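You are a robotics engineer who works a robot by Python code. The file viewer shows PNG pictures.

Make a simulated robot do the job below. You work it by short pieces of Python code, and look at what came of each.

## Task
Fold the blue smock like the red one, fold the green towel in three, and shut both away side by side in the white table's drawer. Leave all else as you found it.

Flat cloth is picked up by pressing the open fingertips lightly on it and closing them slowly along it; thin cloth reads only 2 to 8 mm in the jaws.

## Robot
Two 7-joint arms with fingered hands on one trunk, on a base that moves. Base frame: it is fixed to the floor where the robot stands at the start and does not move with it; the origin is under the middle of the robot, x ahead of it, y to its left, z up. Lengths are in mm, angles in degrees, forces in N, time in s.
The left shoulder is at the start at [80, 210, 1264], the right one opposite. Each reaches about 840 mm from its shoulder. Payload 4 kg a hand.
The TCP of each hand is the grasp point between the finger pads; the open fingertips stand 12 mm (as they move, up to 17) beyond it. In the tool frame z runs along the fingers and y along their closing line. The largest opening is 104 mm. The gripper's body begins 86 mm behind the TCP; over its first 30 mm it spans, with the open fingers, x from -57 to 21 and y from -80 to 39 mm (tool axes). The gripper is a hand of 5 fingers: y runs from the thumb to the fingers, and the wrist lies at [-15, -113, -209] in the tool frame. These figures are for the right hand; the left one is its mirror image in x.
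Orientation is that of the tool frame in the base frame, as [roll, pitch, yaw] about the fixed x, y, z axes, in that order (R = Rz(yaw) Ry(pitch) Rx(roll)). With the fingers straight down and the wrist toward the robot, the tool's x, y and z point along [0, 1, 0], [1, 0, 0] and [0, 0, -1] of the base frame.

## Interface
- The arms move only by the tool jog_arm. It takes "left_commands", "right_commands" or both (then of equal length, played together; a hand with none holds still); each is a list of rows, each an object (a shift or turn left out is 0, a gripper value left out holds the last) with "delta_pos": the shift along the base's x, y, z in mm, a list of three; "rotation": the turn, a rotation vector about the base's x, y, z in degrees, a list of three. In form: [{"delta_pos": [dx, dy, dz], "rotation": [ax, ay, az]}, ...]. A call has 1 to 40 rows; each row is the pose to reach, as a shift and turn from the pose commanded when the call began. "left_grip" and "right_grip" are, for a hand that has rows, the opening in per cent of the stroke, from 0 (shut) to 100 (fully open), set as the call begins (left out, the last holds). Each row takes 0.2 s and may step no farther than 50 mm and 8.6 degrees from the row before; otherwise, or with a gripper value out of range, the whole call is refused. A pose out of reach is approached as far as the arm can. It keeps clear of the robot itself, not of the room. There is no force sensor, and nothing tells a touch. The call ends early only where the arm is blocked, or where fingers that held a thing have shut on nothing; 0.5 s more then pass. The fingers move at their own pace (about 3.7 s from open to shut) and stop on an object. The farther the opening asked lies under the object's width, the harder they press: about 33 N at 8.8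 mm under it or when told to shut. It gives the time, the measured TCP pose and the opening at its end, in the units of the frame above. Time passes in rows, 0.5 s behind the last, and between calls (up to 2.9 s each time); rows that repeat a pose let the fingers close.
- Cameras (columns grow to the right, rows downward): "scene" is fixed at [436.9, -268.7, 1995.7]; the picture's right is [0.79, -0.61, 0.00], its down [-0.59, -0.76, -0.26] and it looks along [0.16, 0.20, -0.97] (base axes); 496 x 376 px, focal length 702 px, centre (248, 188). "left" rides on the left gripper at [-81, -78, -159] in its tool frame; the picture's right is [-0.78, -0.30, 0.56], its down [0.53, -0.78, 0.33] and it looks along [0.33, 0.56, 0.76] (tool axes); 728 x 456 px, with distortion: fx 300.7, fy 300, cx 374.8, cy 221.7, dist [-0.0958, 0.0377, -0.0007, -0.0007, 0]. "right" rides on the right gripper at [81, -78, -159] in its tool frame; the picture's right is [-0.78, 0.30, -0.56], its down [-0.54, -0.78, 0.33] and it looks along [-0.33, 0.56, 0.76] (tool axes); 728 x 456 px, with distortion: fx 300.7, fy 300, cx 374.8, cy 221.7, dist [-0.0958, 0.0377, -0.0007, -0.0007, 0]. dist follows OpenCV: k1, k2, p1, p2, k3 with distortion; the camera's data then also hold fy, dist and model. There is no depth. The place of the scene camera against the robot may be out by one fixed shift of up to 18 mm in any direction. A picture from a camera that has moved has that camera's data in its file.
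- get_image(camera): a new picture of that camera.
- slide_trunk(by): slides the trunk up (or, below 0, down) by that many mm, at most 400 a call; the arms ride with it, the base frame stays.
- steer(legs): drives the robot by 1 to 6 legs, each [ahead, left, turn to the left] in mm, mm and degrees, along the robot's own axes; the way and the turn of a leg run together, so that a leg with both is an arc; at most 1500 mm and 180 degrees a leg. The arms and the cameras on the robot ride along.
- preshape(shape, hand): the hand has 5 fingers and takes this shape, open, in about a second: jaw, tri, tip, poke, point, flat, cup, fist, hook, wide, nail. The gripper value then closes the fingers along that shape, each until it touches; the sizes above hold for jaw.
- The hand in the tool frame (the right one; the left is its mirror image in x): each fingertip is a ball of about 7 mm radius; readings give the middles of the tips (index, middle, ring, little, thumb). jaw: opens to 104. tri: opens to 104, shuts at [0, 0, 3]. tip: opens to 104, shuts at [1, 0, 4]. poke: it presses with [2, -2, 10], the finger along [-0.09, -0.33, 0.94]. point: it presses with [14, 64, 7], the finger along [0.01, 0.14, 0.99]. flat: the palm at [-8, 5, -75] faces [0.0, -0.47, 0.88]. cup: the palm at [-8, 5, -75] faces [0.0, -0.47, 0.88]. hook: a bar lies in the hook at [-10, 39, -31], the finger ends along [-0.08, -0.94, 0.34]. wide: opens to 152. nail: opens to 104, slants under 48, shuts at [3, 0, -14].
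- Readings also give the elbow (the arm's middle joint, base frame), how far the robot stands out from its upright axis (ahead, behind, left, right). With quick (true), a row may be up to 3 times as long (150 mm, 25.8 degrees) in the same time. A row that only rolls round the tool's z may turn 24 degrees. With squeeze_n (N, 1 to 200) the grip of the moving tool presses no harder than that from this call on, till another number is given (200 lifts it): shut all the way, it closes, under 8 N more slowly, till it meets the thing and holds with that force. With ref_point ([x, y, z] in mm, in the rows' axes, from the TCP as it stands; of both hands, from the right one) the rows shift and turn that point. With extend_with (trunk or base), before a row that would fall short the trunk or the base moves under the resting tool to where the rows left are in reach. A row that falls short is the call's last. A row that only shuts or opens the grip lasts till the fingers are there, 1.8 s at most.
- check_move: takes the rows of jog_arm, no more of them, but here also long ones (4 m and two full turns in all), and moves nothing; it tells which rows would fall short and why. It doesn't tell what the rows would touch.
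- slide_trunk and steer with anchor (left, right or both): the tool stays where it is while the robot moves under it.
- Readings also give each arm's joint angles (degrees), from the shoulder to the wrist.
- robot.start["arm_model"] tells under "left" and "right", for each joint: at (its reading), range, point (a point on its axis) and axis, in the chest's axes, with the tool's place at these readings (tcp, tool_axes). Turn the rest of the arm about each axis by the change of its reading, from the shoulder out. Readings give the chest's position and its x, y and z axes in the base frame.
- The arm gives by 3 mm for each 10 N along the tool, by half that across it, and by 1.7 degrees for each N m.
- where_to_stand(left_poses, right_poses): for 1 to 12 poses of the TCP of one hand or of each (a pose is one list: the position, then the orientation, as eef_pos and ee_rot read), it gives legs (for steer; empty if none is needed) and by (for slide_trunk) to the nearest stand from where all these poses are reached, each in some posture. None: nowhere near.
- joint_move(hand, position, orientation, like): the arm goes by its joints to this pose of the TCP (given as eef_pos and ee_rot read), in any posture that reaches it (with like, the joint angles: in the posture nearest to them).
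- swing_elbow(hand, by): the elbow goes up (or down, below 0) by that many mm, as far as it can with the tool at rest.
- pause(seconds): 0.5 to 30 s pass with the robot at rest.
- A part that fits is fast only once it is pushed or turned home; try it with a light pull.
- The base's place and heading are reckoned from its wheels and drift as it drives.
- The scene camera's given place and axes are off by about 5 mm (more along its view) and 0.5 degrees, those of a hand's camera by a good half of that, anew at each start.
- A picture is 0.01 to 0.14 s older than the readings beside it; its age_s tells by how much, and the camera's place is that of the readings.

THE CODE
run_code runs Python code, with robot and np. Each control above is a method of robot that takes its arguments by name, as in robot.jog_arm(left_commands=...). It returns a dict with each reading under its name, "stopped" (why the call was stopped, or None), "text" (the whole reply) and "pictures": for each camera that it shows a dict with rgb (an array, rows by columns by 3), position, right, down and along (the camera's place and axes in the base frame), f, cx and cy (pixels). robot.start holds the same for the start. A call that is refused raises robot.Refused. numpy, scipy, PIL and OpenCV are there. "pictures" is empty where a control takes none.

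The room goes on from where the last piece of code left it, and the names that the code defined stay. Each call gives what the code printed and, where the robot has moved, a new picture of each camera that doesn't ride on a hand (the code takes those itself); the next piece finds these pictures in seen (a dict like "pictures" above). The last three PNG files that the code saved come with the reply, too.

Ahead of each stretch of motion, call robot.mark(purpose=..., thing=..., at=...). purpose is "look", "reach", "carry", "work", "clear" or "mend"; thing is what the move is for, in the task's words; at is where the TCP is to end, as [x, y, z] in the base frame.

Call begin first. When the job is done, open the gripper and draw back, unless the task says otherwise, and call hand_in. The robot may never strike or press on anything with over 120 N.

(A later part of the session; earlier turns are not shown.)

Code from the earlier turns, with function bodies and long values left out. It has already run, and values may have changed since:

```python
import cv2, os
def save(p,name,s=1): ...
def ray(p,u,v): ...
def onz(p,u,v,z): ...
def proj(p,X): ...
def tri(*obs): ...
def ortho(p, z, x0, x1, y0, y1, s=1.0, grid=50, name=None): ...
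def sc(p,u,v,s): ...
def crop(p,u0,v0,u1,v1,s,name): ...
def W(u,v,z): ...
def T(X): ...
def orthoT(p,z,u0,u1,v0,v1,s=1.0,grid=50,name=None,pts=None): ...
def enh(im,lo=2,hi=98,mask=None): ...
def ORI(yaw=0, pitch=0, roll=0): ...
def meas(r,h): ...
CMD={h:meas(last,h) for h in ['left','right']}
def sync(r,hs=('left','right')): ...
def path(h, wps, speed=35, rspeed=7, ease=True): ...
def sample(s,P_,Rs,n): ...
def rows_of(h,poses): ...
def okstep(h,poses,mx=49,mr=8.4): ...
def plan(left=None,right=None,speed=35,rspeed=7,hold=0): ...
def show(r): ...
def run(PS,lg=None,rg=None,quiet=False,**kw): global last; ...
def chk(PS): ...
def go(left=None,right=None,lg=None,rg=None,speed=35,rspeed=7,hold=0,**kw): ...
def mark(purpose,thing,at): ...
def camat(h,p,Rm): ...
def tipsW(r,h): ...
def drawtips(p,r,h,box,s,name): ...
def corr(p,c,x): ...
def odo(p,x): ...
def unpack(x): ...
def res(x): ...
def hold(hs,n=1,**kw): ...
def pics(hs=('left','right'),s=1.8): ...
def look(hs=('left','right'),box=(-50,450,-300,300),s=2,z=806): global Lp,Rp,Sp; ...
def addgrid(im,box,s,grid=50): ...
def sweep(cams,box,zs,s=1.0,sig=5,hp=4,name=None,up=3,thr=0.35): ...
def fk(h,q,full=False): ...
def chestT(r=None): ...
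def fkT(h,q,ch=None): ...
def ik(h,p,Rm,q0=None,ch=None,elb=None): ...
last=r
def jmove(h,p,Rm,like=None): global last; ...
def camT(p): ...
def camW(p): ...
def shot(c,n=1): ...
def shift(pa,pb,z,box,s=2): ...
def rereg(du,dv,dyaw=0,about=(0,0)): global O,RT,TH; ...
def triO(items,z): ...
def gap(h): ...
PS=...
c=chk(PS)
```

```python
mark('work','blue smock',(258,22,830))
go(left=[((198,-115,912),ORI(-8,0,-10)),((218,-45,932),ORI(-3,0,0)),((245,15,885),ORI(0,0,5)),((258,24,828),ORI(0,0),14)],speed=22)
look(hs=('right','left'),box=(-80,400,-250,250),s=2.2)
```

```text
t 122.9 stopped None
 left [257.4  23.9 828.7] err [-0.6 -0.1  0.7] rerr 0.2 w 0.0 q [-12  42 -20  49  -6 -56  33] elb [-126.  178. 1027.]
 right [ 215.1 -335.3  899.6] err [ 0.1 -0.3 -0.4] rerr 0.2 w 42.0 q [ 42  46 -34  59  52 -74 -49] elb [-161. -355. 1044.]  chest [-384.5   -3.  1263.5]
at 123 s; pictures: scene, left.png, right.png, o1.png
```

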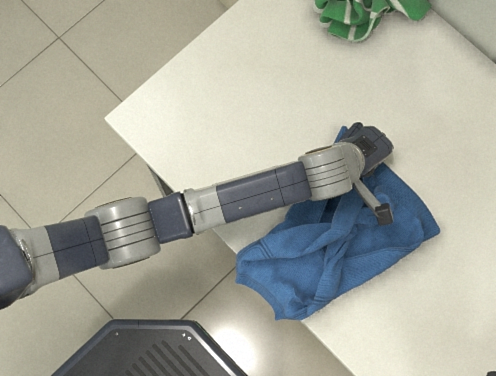

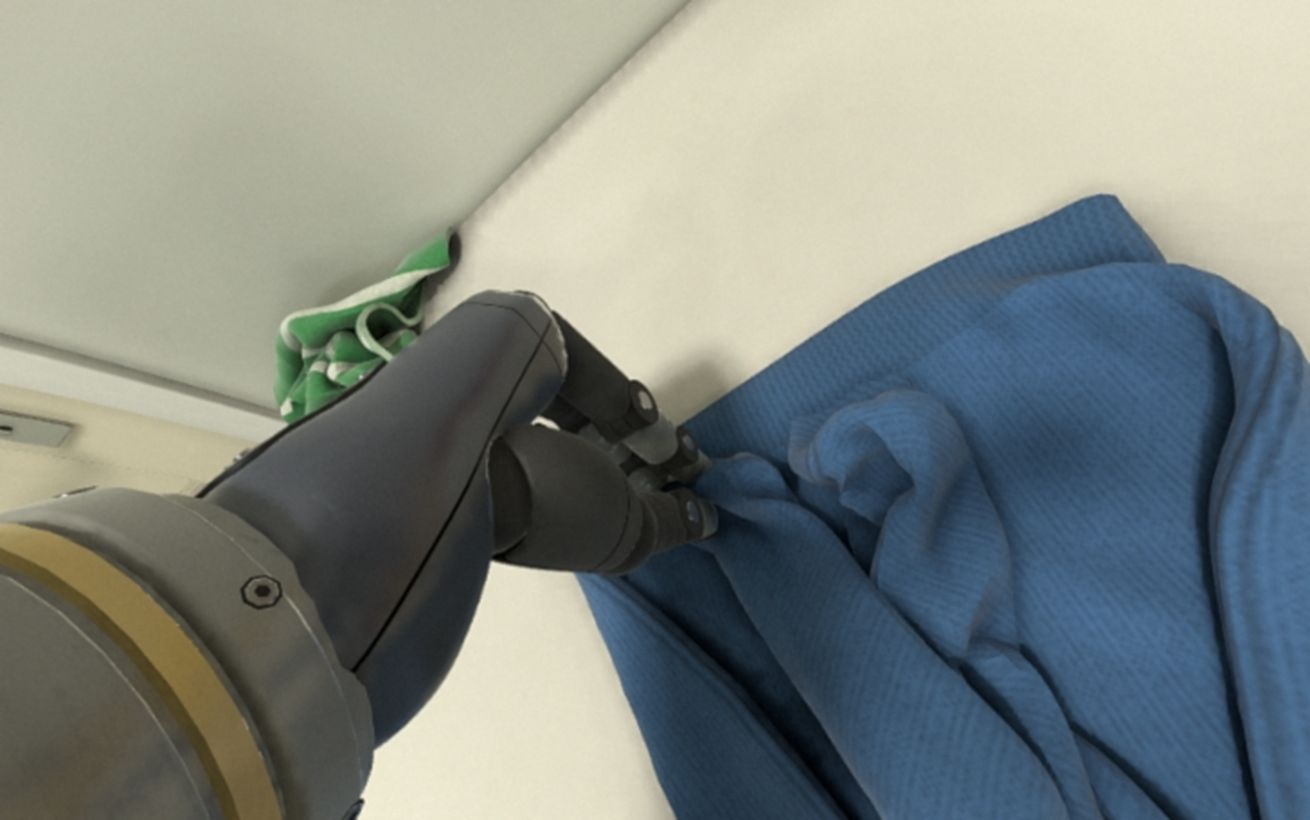

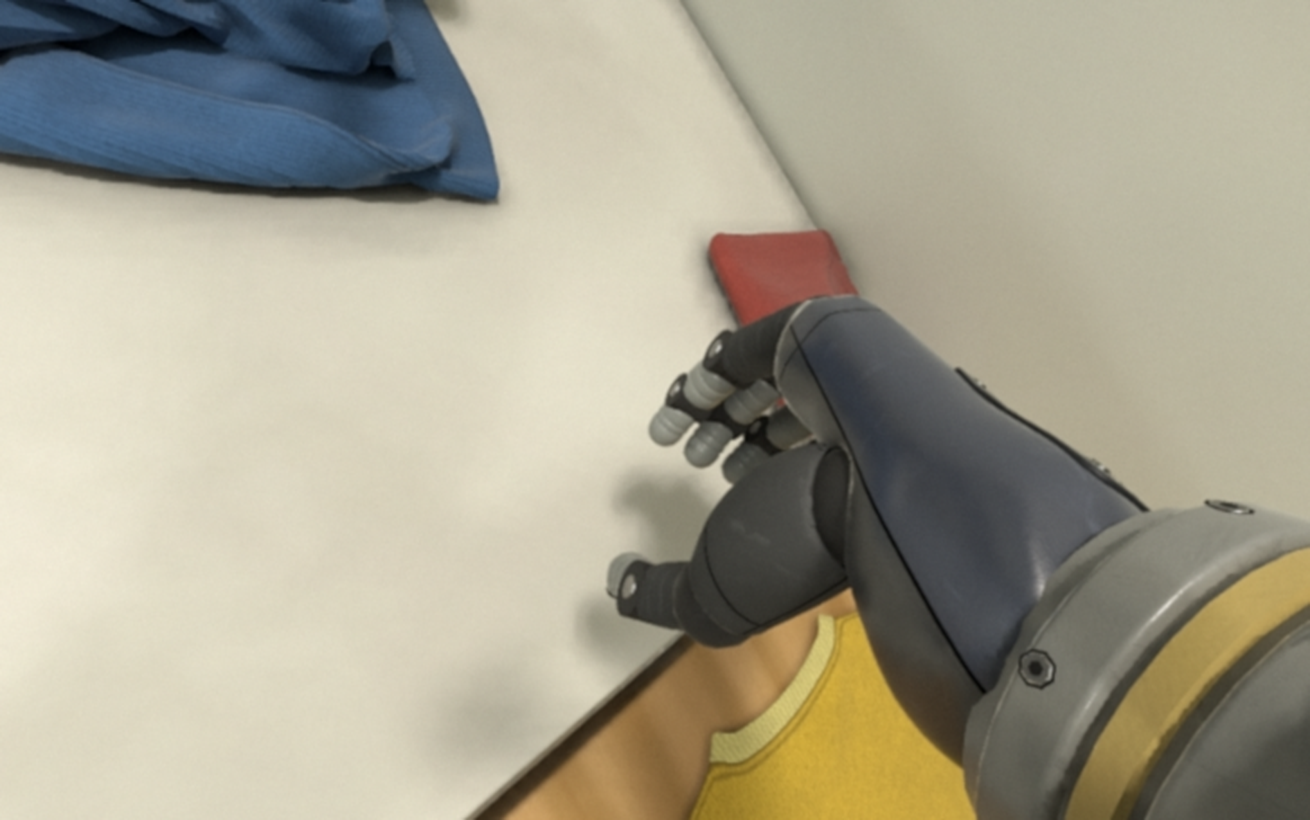

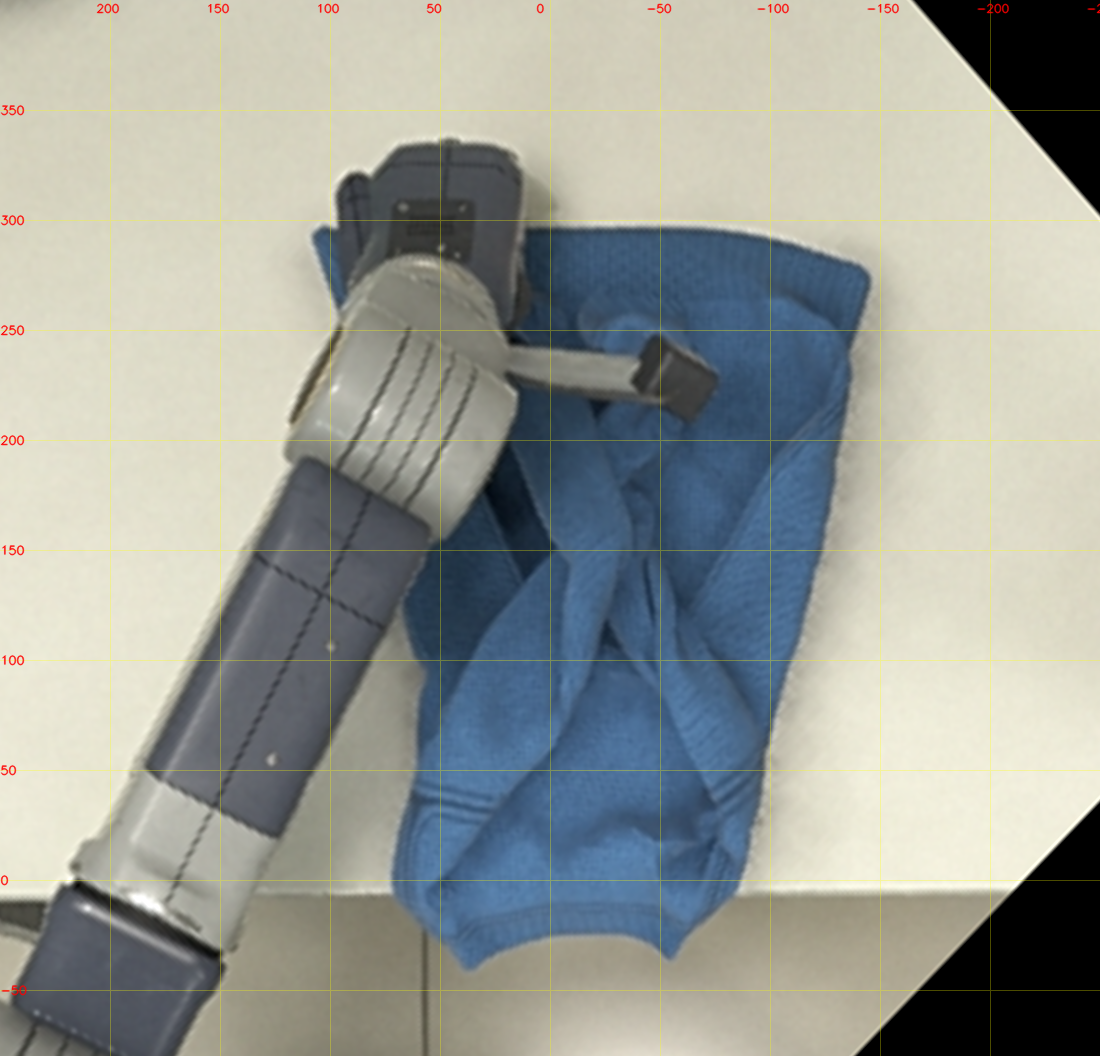

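```python
mark('clear','blue smock',(215,150,900))
hold(['left'],1,lg=36,quiet=True)
go(left=[((258,32,872),ORI(-5,0),20),((215,150,905),ORI(-45,5))],right=[((215,-290,900),ORI(40,3)),((200,-195,905),ORI(48,5))],speed=35,rg=36)
look(box=(-80,350,-200,170),s=2.6)
```

```text
t 126.1 stopped None
 left [214.1 150.5 905.6] err [-0.9  0.5  0.6] rerr 0.3 w 38.2 q [ 17  36 -19  70  41 -74 -45] elb [-157.  264. 1011.]
 right [ 199.9 -194.2  905.1] err [-0.1  0.8  0.1] rerr 0.3 w 39.0 q [ 33  39 -36  71  52 -74 -48] elb [-167. -316. 1020.]  chest [-384.7   -1.3 1264. ]
at 126 s; pictures: scene, left.png, right.png, o1.png
```

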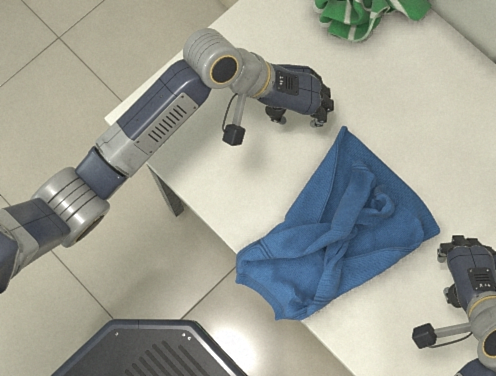

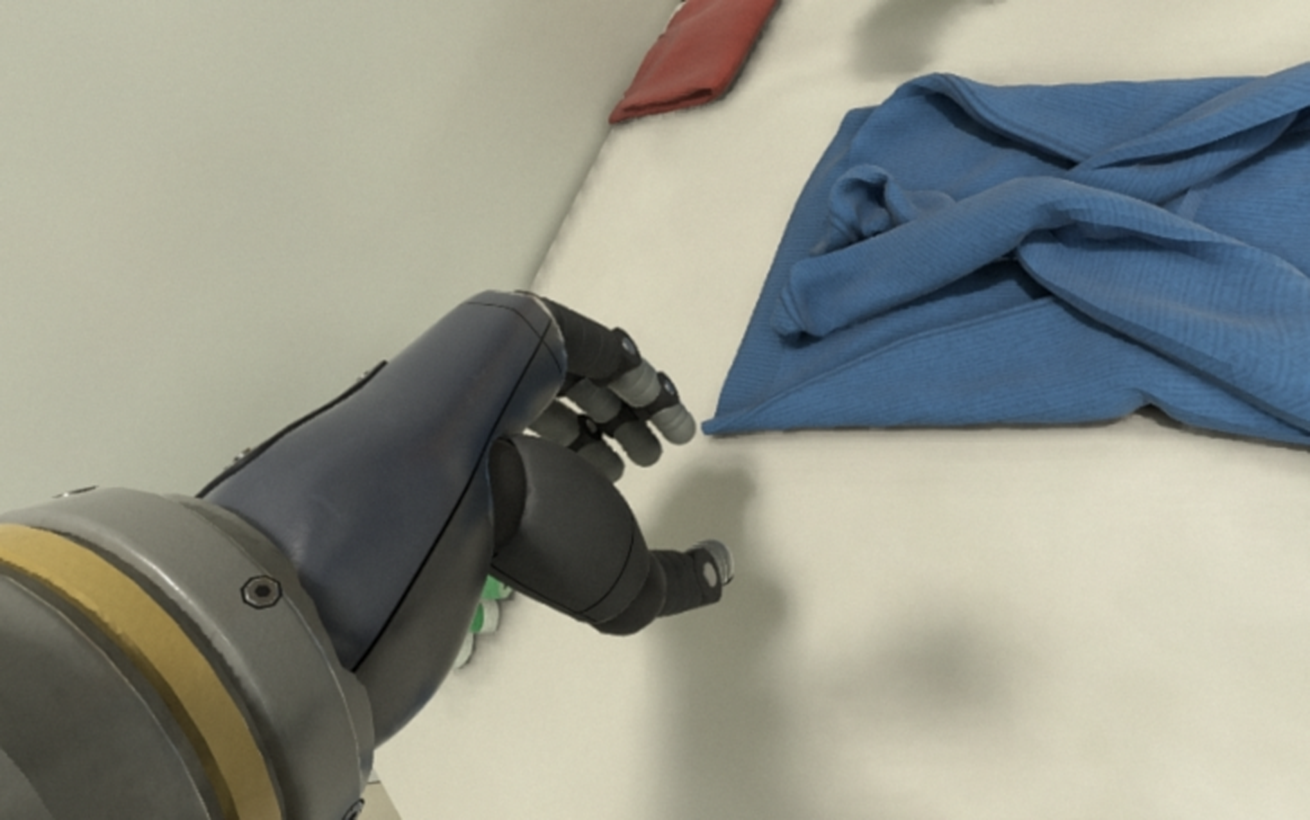

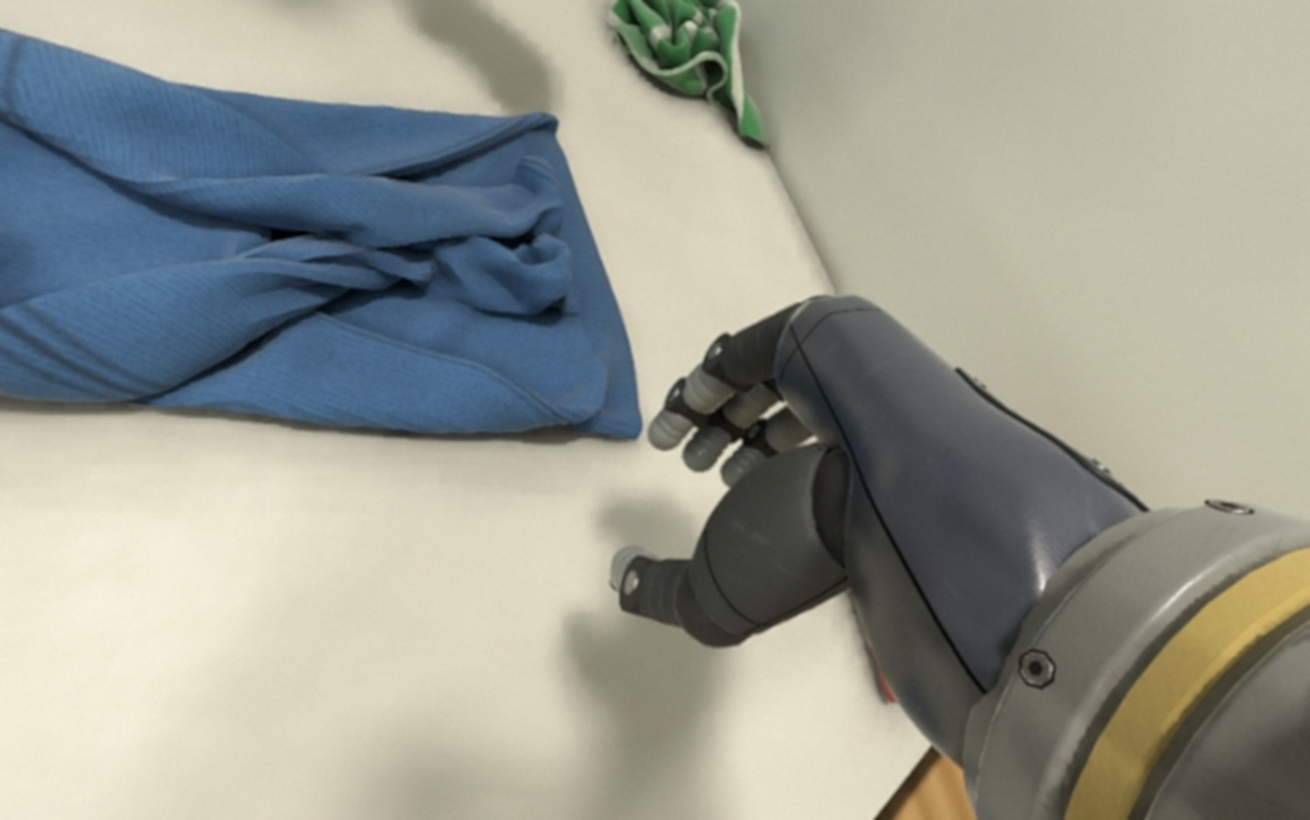

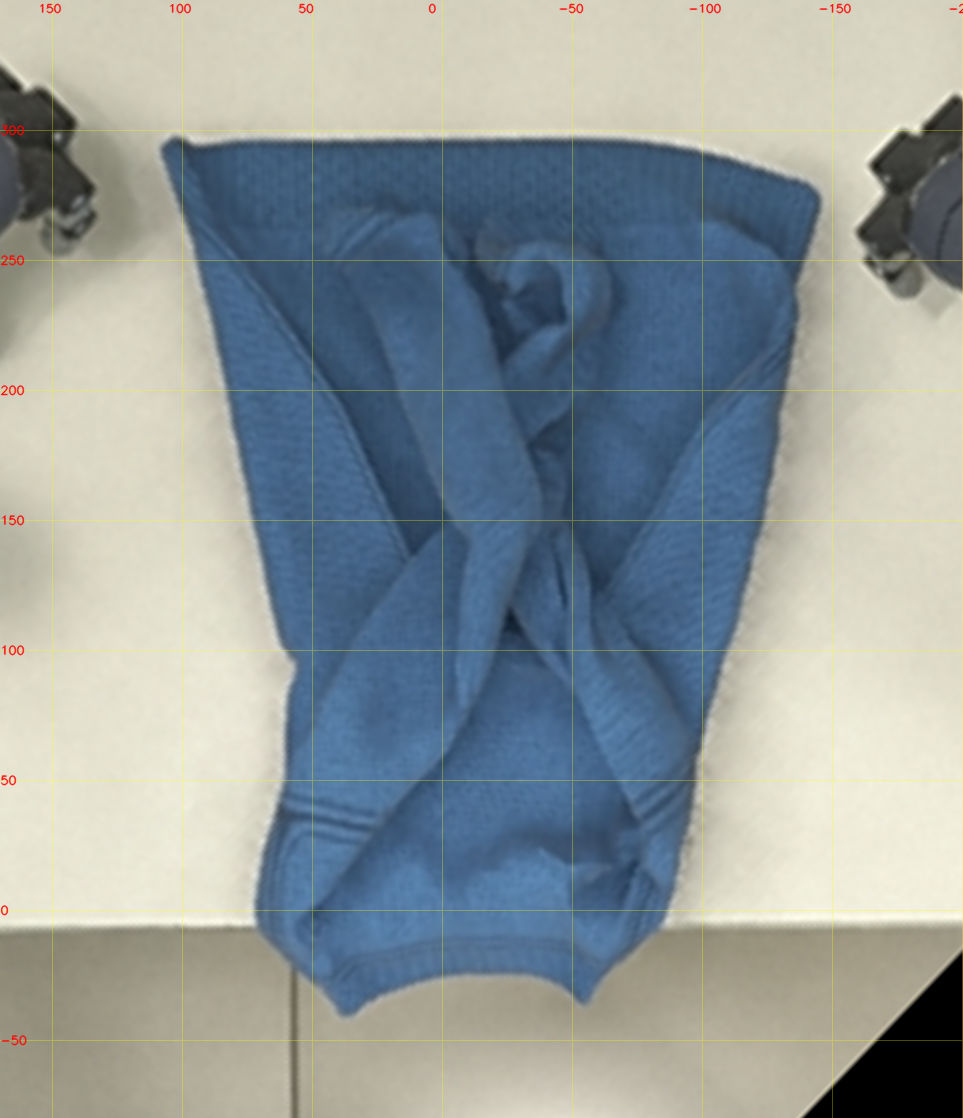

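```python
Lp=shot('left',8);Rp=shot('right',8);Sp=shot('scene',12)
Z,C=sweep([Lp,Rp,Sp],(60,320,-170,130),np.arange(798,856,1.),name='h.png',up=4)
orthoT(Lp,808,180,320,20,140,7,grid=10,name='o2.png');orthoT(Rp,808,180,320,-180,-60,7,grid=10,name='o3.png')
```

```text
at 126 s; pictures: h.png, o2.png, o3.png
```

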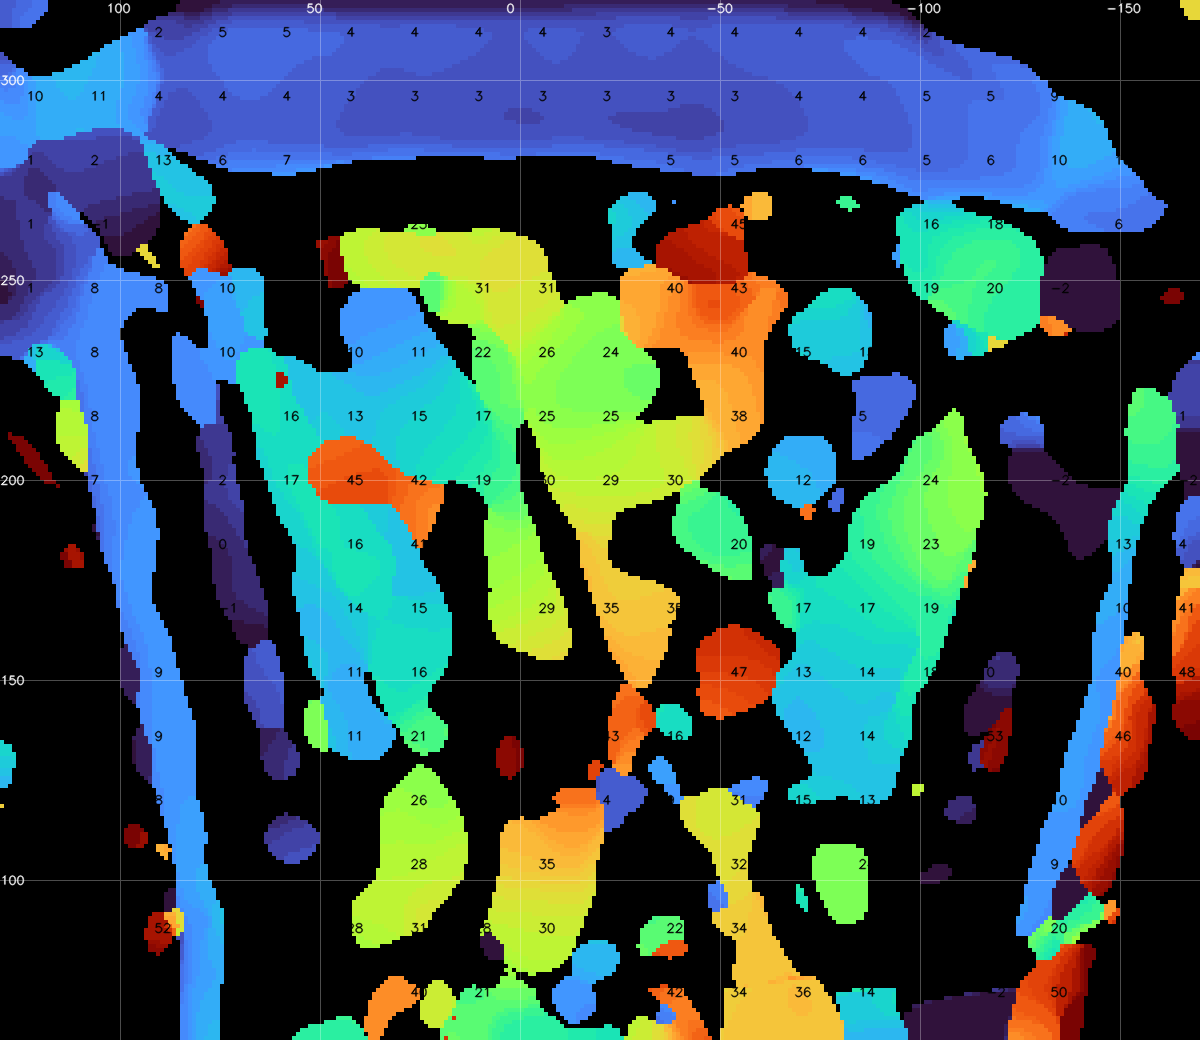

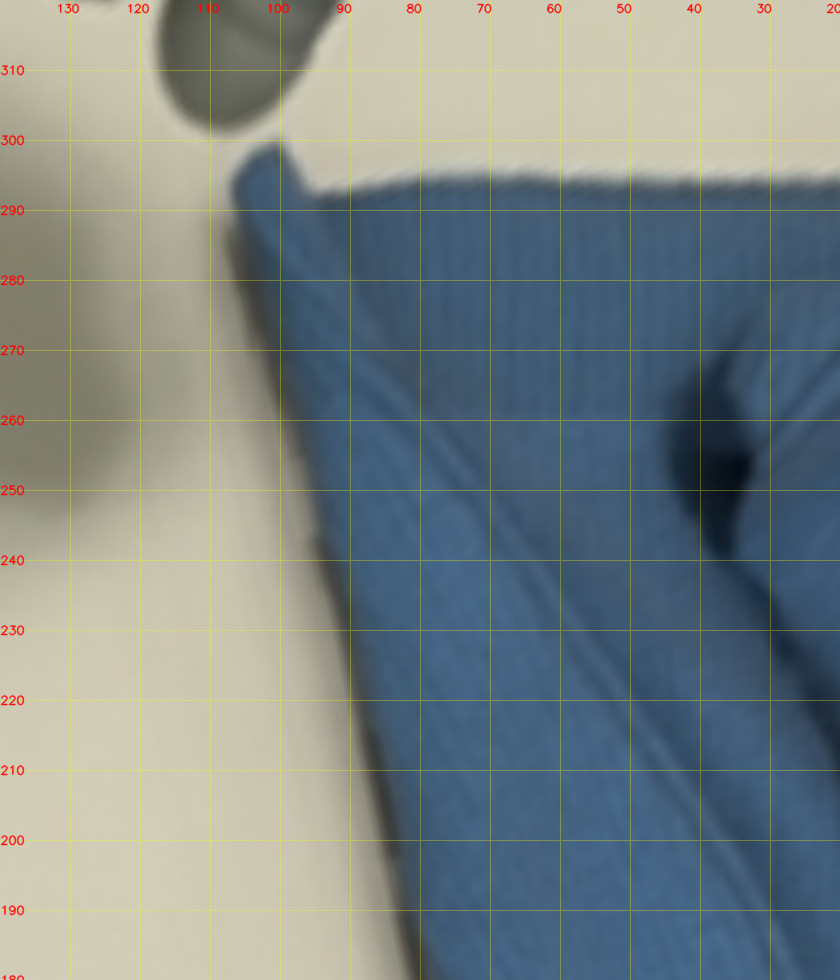

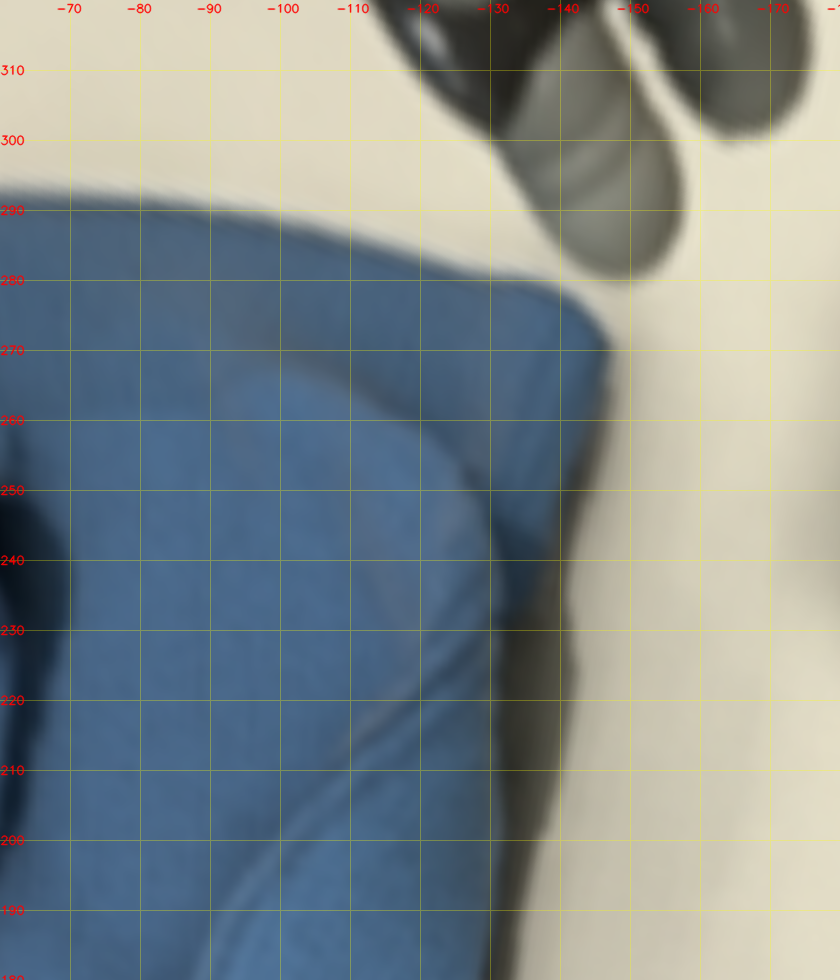

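```python
def trunk(by,anchor=None):
    global last
    r=robot.slide_trunk(by=by,**({'anchor':anchor} if anchor else {}));last=r
    if not anchor or anchor!='both':
        for h in CMD:
            if h!=anchor: CMD[h]=(CMD[h][0]+np.array([0,0,by]),CMD[h][1])
    show(r);return r
mark('reach','blue smock',(275,100,811))
PS=plan(left=[((272,101,950),ORI(-72,1,-5))],right=[((258,-141,950),ORI(72,1,5))],speed=25)
c=chk(PS)
if 'every row is in reach' in c['text']:
    run(PS,lg=27,rg=27,quiet=True); trunk(-110); sync(last)
    PS=plan(left=[((275,100,811.5),ORI(-72,1,-3))],right=[((259,-141,811.5),ORI(72,1,3))],speed=8)
    c=chk(PS)
    if 'every row is in reach' in c['text']: run(PS)
    Lp=shot('left',1);Rp=shot('right',1);crop(Lp,280,170,480,350,5,'c1.png');crop(Rp,260,170,460,350,5,'c2.png')
```

```text
4 rows: every row is in reach
left fingertips at the last pose, as now bent (base frame): [[810.0, -72.0, 947.0], [825.0, -65.0, 946.0], [841.0, -58.0, 949.0], [856.0, -53.0, 959.0], [794.0, -21.0, 947.0]]
right fingertips at the last pose, as now bent (base frame): [[817.0, -260.0, 947.0], [833.0, -264.0, 946.0], [850.0, -268.0, 948.0], [866.0, -268.0, 959.0], [812.0, -314.0, 947.0]]
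t 130.0 stopped None
 left [271.7 101.1 840.2] err [-0.3  0.1  0.2] rerr 0.2 w 29.2 q [  5  70 -20  21  56 -81 -72] elb [ -36.  239. 1032.]
 right [ 258.  -140.9  840.7] err [0.  0.1 0.7] rerr 0.3 w 29.2 q [ 14  66 -35  30  69 -82 -69] elb [ -50. -288. 1020.]  chest [-384.1   -2.  1154. ]
4 rows: every row is in reach
left fingertips at the last pose, as now bent (base frame): [[811.0, -68.0, 809.0], [827.0, -61.0, 808.0], [843.0, -55.0, 811.0], [857.0, -49.0, 822.0], [799.0, -26.0, 808.0]]
right fingertips at the last pose, as now bent (base frame): [[817.0, -265.0, 807.0], [833.0, -269.0, 806.0], [850.0, -271.0, 810.0], [866.0, -273.0, 821.0], [814.0, -309.0, 808.0]]
t 131.3 stopped None
 left [274.7 100.1 812.7] err [-0.3  0.1  1.2] rerr 0.3 w 29.2 q [  4  68 -19  19  56 -77 -75] elb [ -40.  236. 1023.]
 right [ 259.1 -140.5  812.3] err [0.1 0.5 0.8] rerr 0.2 w 29.4 q [ 14  64 -35  29  68 -79 -72] elb [ -54. -284. 1009.]  chest [-384.9   -2.  1154.1]
at 131 s; pictures: scene, c1.png, c2.png
```

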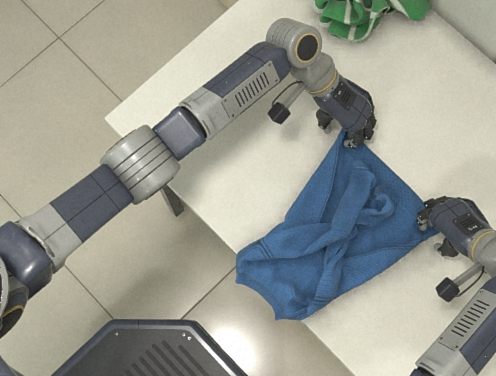

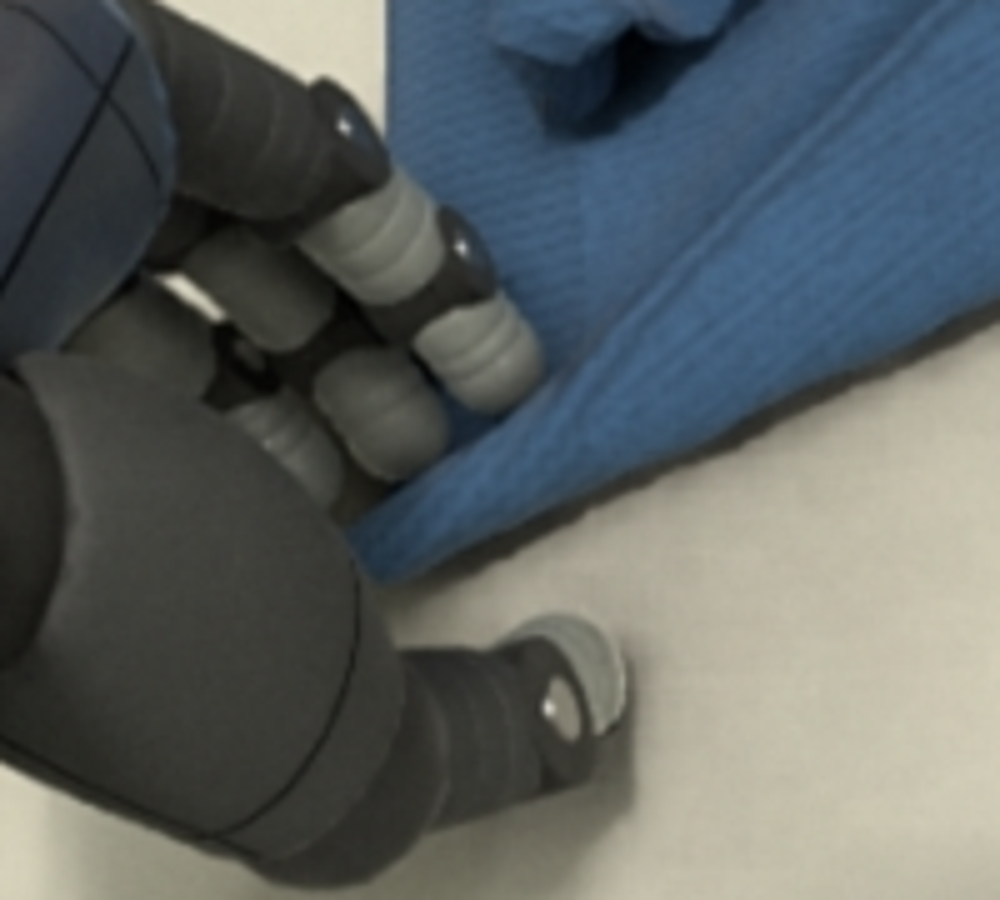

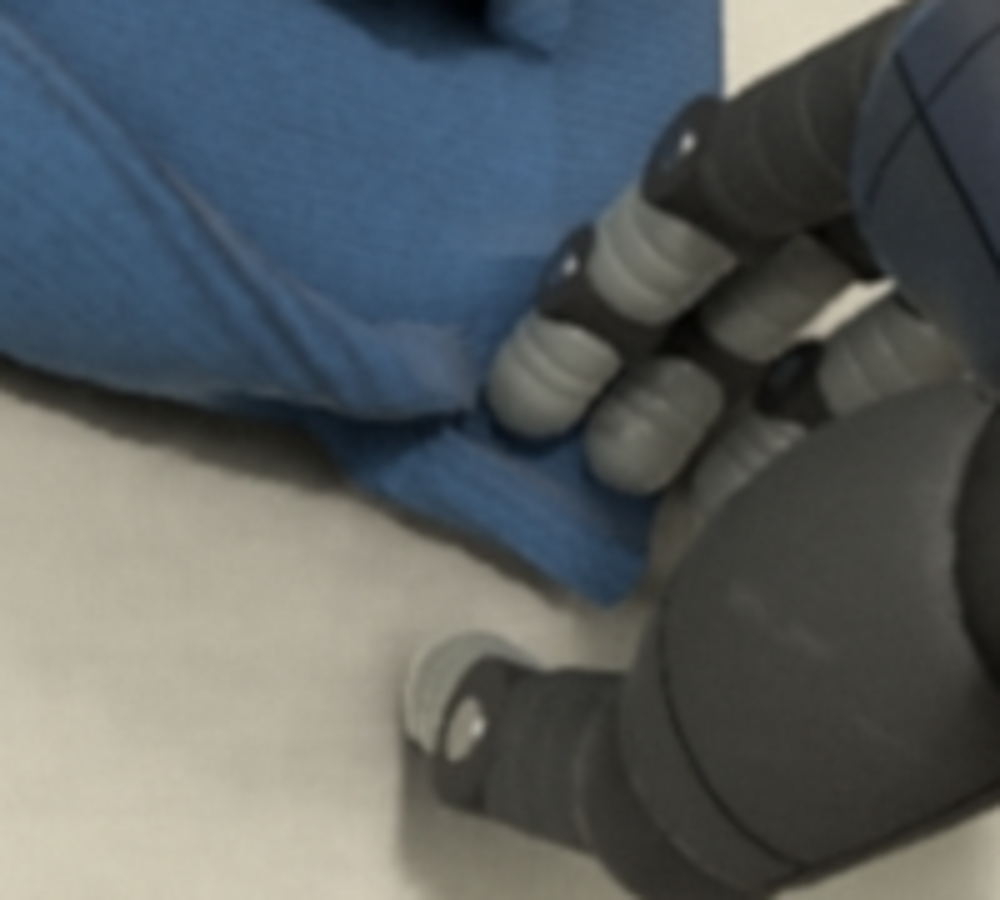

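```python
hold(['left','right'],1,lg=0,rg=0,squeeze_n=7,quiet=True);print(gap('left'),gap('right'))
mark('work','blue smock',(277,44,824))
PS=plan(left=[((276,90,838),ORI(-72,0,-6)),((277,64,844),ORI(-72,-3,-8)),((277,42,826),ORI(-72,-5,-8))],right=[((263,-130,838),ORI(72,0,6)),((270,-102,844),ORI(72,-3,8)),((275,-80,826),ORI(72,-5,8))],speed=12)
c=chk(PS)
if 'every row is in reach' in c['text']:
    run(PS);print(gap('left'),gap('right'));look(box=(-80,350,-200,170),s=2.6)
```

```text
13.4 9.2
8 rows: left hand would fall short: row 6, 7, 8 (row 6: joint 4 at its end (1 is at the shoulder); short by 9.0 mm and 1.0 degrees; the last pose is in reach with the trunk moved by -100.0 mm; with extend_with the robot looks for a place from which the rows are in reach)
right hand would fall short: row 8 (row 8: joint 4 at its end (1 is at the shoulder); short by 13.0 mm and 1.0 degrees; the last pose is in reach with the trunk moved by -50.0 mm; with extend_with the robot looks for a place from which the rows are in reach)
left fingertips at the last pose, as now bent (base frame): [[812.0, -111.0, 822.0], [829.0, -103.0, 820.0], [842.0, -92.0, 822.0], [857.0, -87.0, 832.0], [813.0, -95.0, 823.0]]
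right fingertips at the last pose, as now bent (base frame): [[822.0, -224.0, 823.0], [839.0, -223.0, 818.0], [855.0, -231.0, 821.0], [871.0, -232.0, 831.0], [828.0, -231.0, 822.0]]
at 134 s; pictures: scene
```

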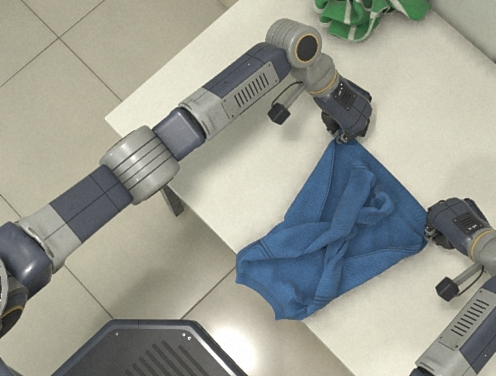

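```python
PS=plan(left=[((276,90,838),ORI(-72,0,2)),((277,64,844),ORI(-72,-3,8)),((277,42,826),ORI(-72,-5,10))],right=[((263,-130,838),ORI(72,0,-2)),((270,-102,844),ORI(72,-3,-8)),((275,-80,826),ORI(72,-5,-10))],speed=12)
c=chk(PS)
if 'every row is in reach' in c['text']:
    run(PS);print(gap('left'),gap('right'));look(box=(-80,350,-200,170),s=2.6)
```

```text
8 rows: every row is in reach
left fingertips at the last pose, as now bent (base frame): [[814.0, -110.0, 820.0], [830.0, -103.0, 824.0], [842.0, -93.0, 831.0], [854.0, -90.0, 845.0], [814.0, -95.0, 823.0]]
right fingertips at the last pose, as now bent (base frame): [[822.0, -224.0, 821.0], [840.0, -223.0, 822.0], [855.0, -230.0, 830.0], [868.0, -230.0, 844.0], [829.0, -232.0, 822.0]]
t 135.8 stopped None
 left [275.8  41.8 825.7] err [-1.2 -0.2 -0.3] rerr 0.6 w 0.0 q [  0  60 -26  41  45 -72 -61] elb [-60. 218. 987.]
 right [274.9 -79.5 825.1] err [-0.1  0.5 -0.9] rerr 0.5 w 0.0 q [  9  62 -41  43  57 -71 -61] elb [ -56. -264.  998.]  chest [-384.    -1.9 1154. ]
13.2 6.5
at 136 s; pictures: scene, left.png, right.png, o1.png
```

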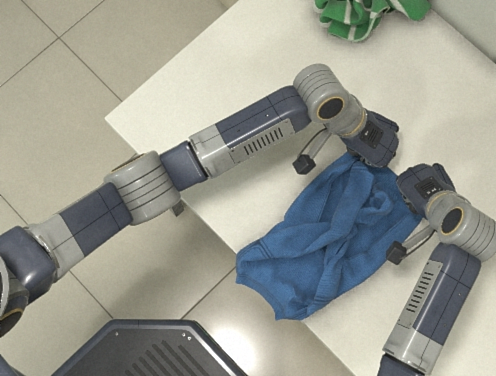

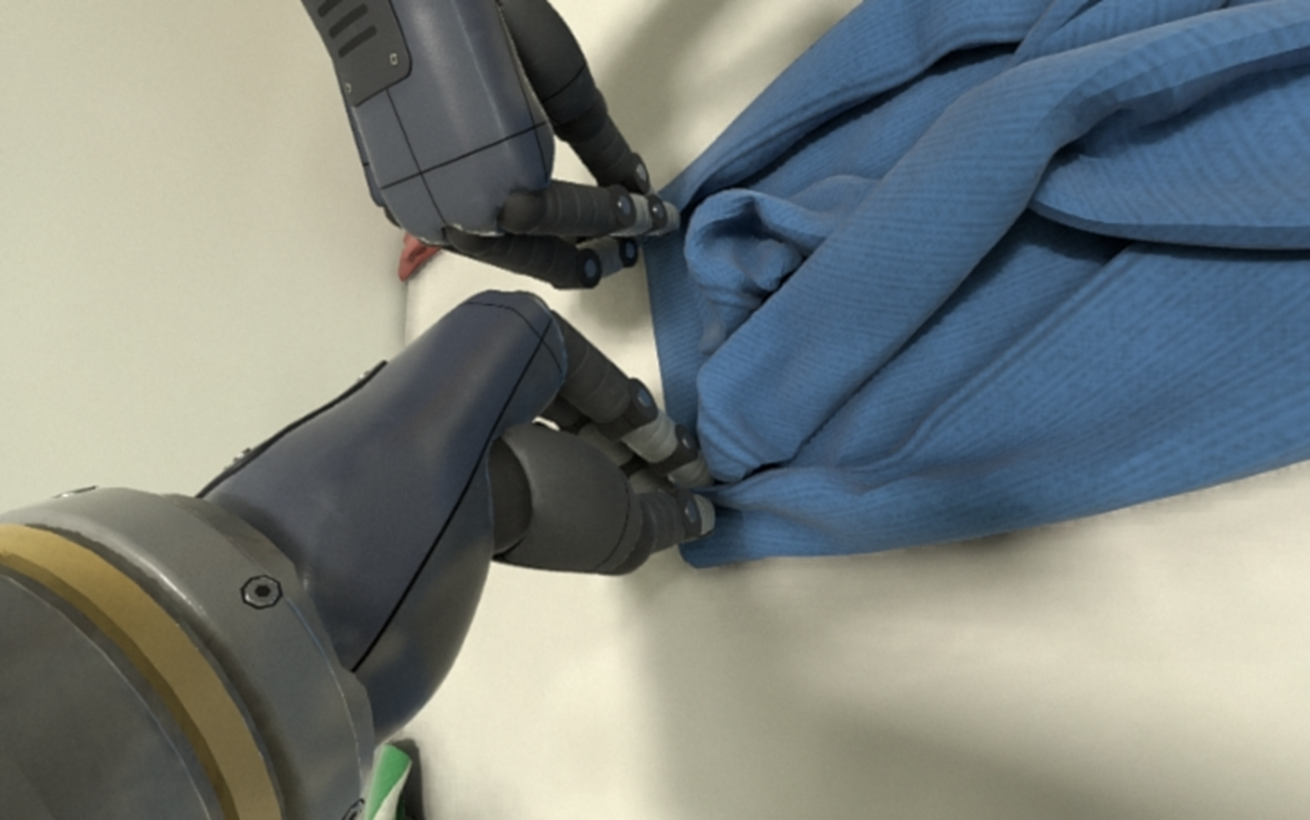

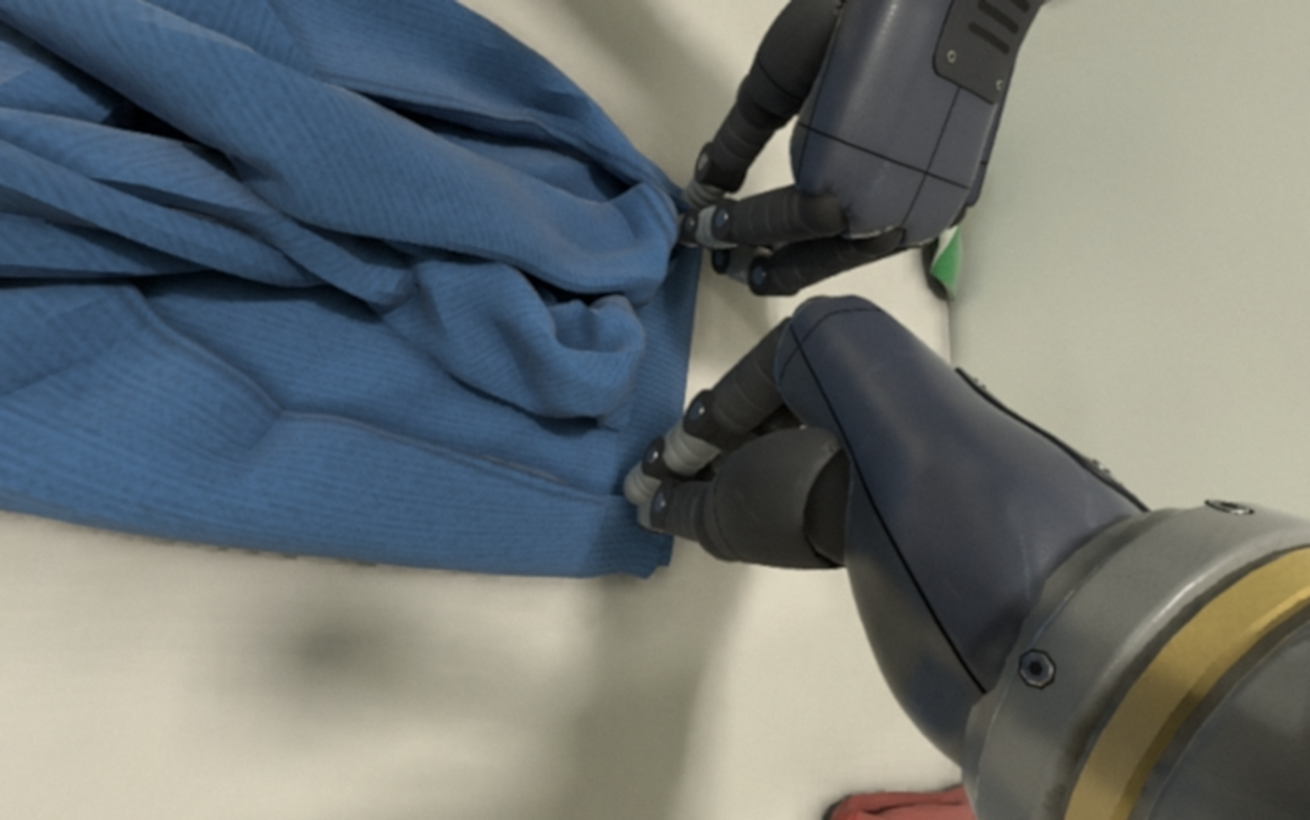

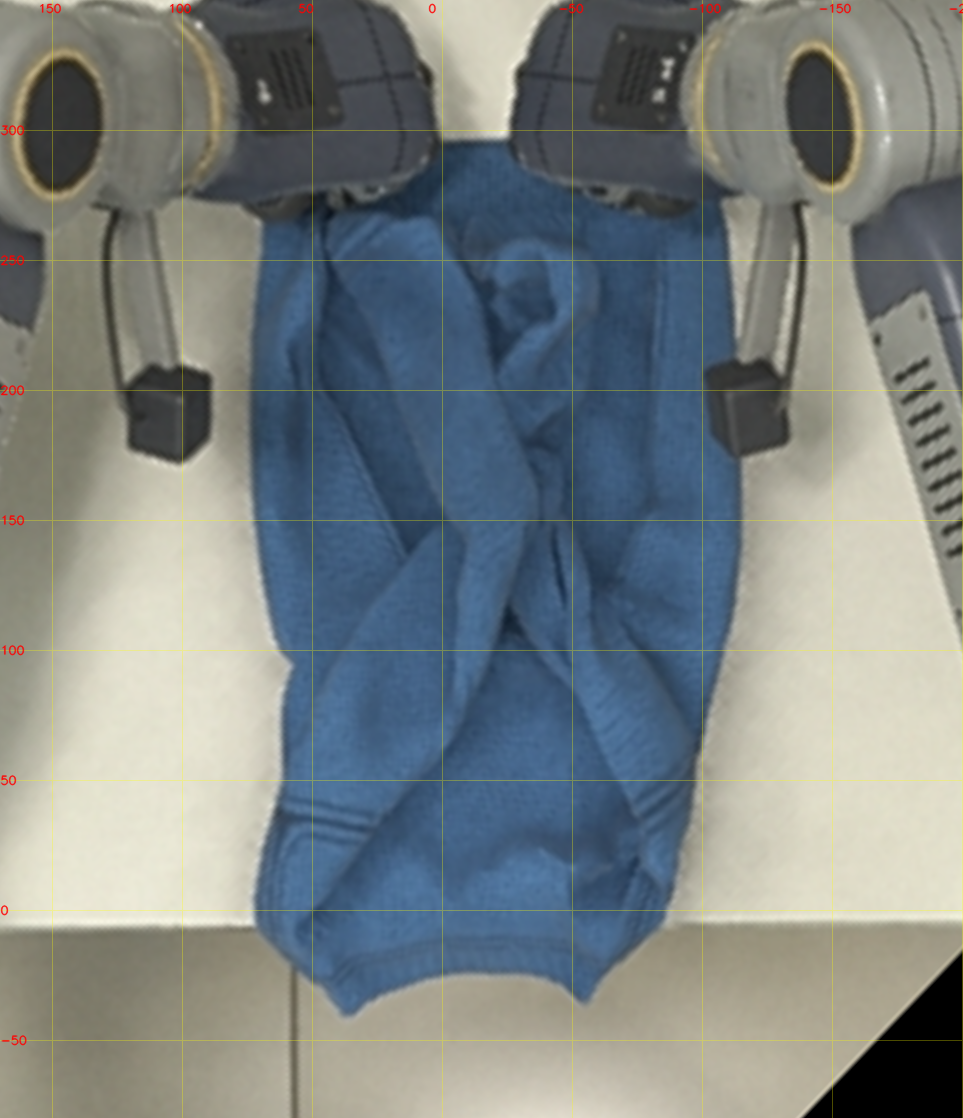

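```python
go(left=[((277,38,819),None)],right=[((275,-80,819),None)],speed=6,quiet=True)
mark('clear','blue smock',(60,110,930))
hold(['left','right'],1,lg=17,rg=17,quiet=True)
PS=plan(left=[((274,44,865),ORI(-72,0,8),18),((170,100,880),ORI(-55,5,3)),((20,105,850),ORI(-40,12))],right=[((272,-84,865),ORI(72,0,-8),18),((170,-135,880),ORI(55,5,-3)),((20,-135,850),ORI(40,12))],speed=35)
PS={h:PS[h] for h in PS}
# stop the glide high and short of the shoulders, then let the trunk lift the hands
PS=plan(left=[((274,44,865),ORI(-72,0,8),18),((180,95,875),ORI(-55,5,3)),((60,120,860),ORI(-42,8))],right=[((272,-84,865),ORI(72,0,-8),18),((180,-130,875),ORI(55,5,-3)),((60,-150,860),ORI(42,8))],speed=35)
c=chk(PS)
if 'every row is in reach' in c['text']:
    run(PS,quiet=True);trunk(70);look(box=(-80,350,-200,170),s=2.6)
```

```text
10 rows: every row is in reach
left fingertips at the last pose, as now bent (base frame): [[602.0, -64.0, 859.0], [612.0, -50.0, 859.0], [621.0, -36.0, 863.0], [630.0, -24.0, 875.0], [579.0, -40.0, 855.0]]
right fingertips at the last pose, as now bent (base frame): [[628.0, -301.0, 857.0], [641.0, -313.0, 857.0], [654.0, -324.0, 862.0], [664.0, -334.0, 874.0], [611.0, -329.0, 854.0]]
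t 142.9 stopped None
 left [ 59.  119.4 930.1] err [-1.  -0.6  0.1] rerr 0.3 w 16.9 q [ 23  13 -22 115  33 -89 -31] elb [-269.  234.  927.]
 right [  59.3 -150.4  928.5] err [-0.7 -0.4 -1.5] rerr 0.6 w 17.2 q [ 47  16 -43 114  40 -88 -31] elb [-269. -272.  932.]  chest [-386.    -1.9 1223.9]
at 143 s; pictures: scene, left.png, right.png, o1.png
```

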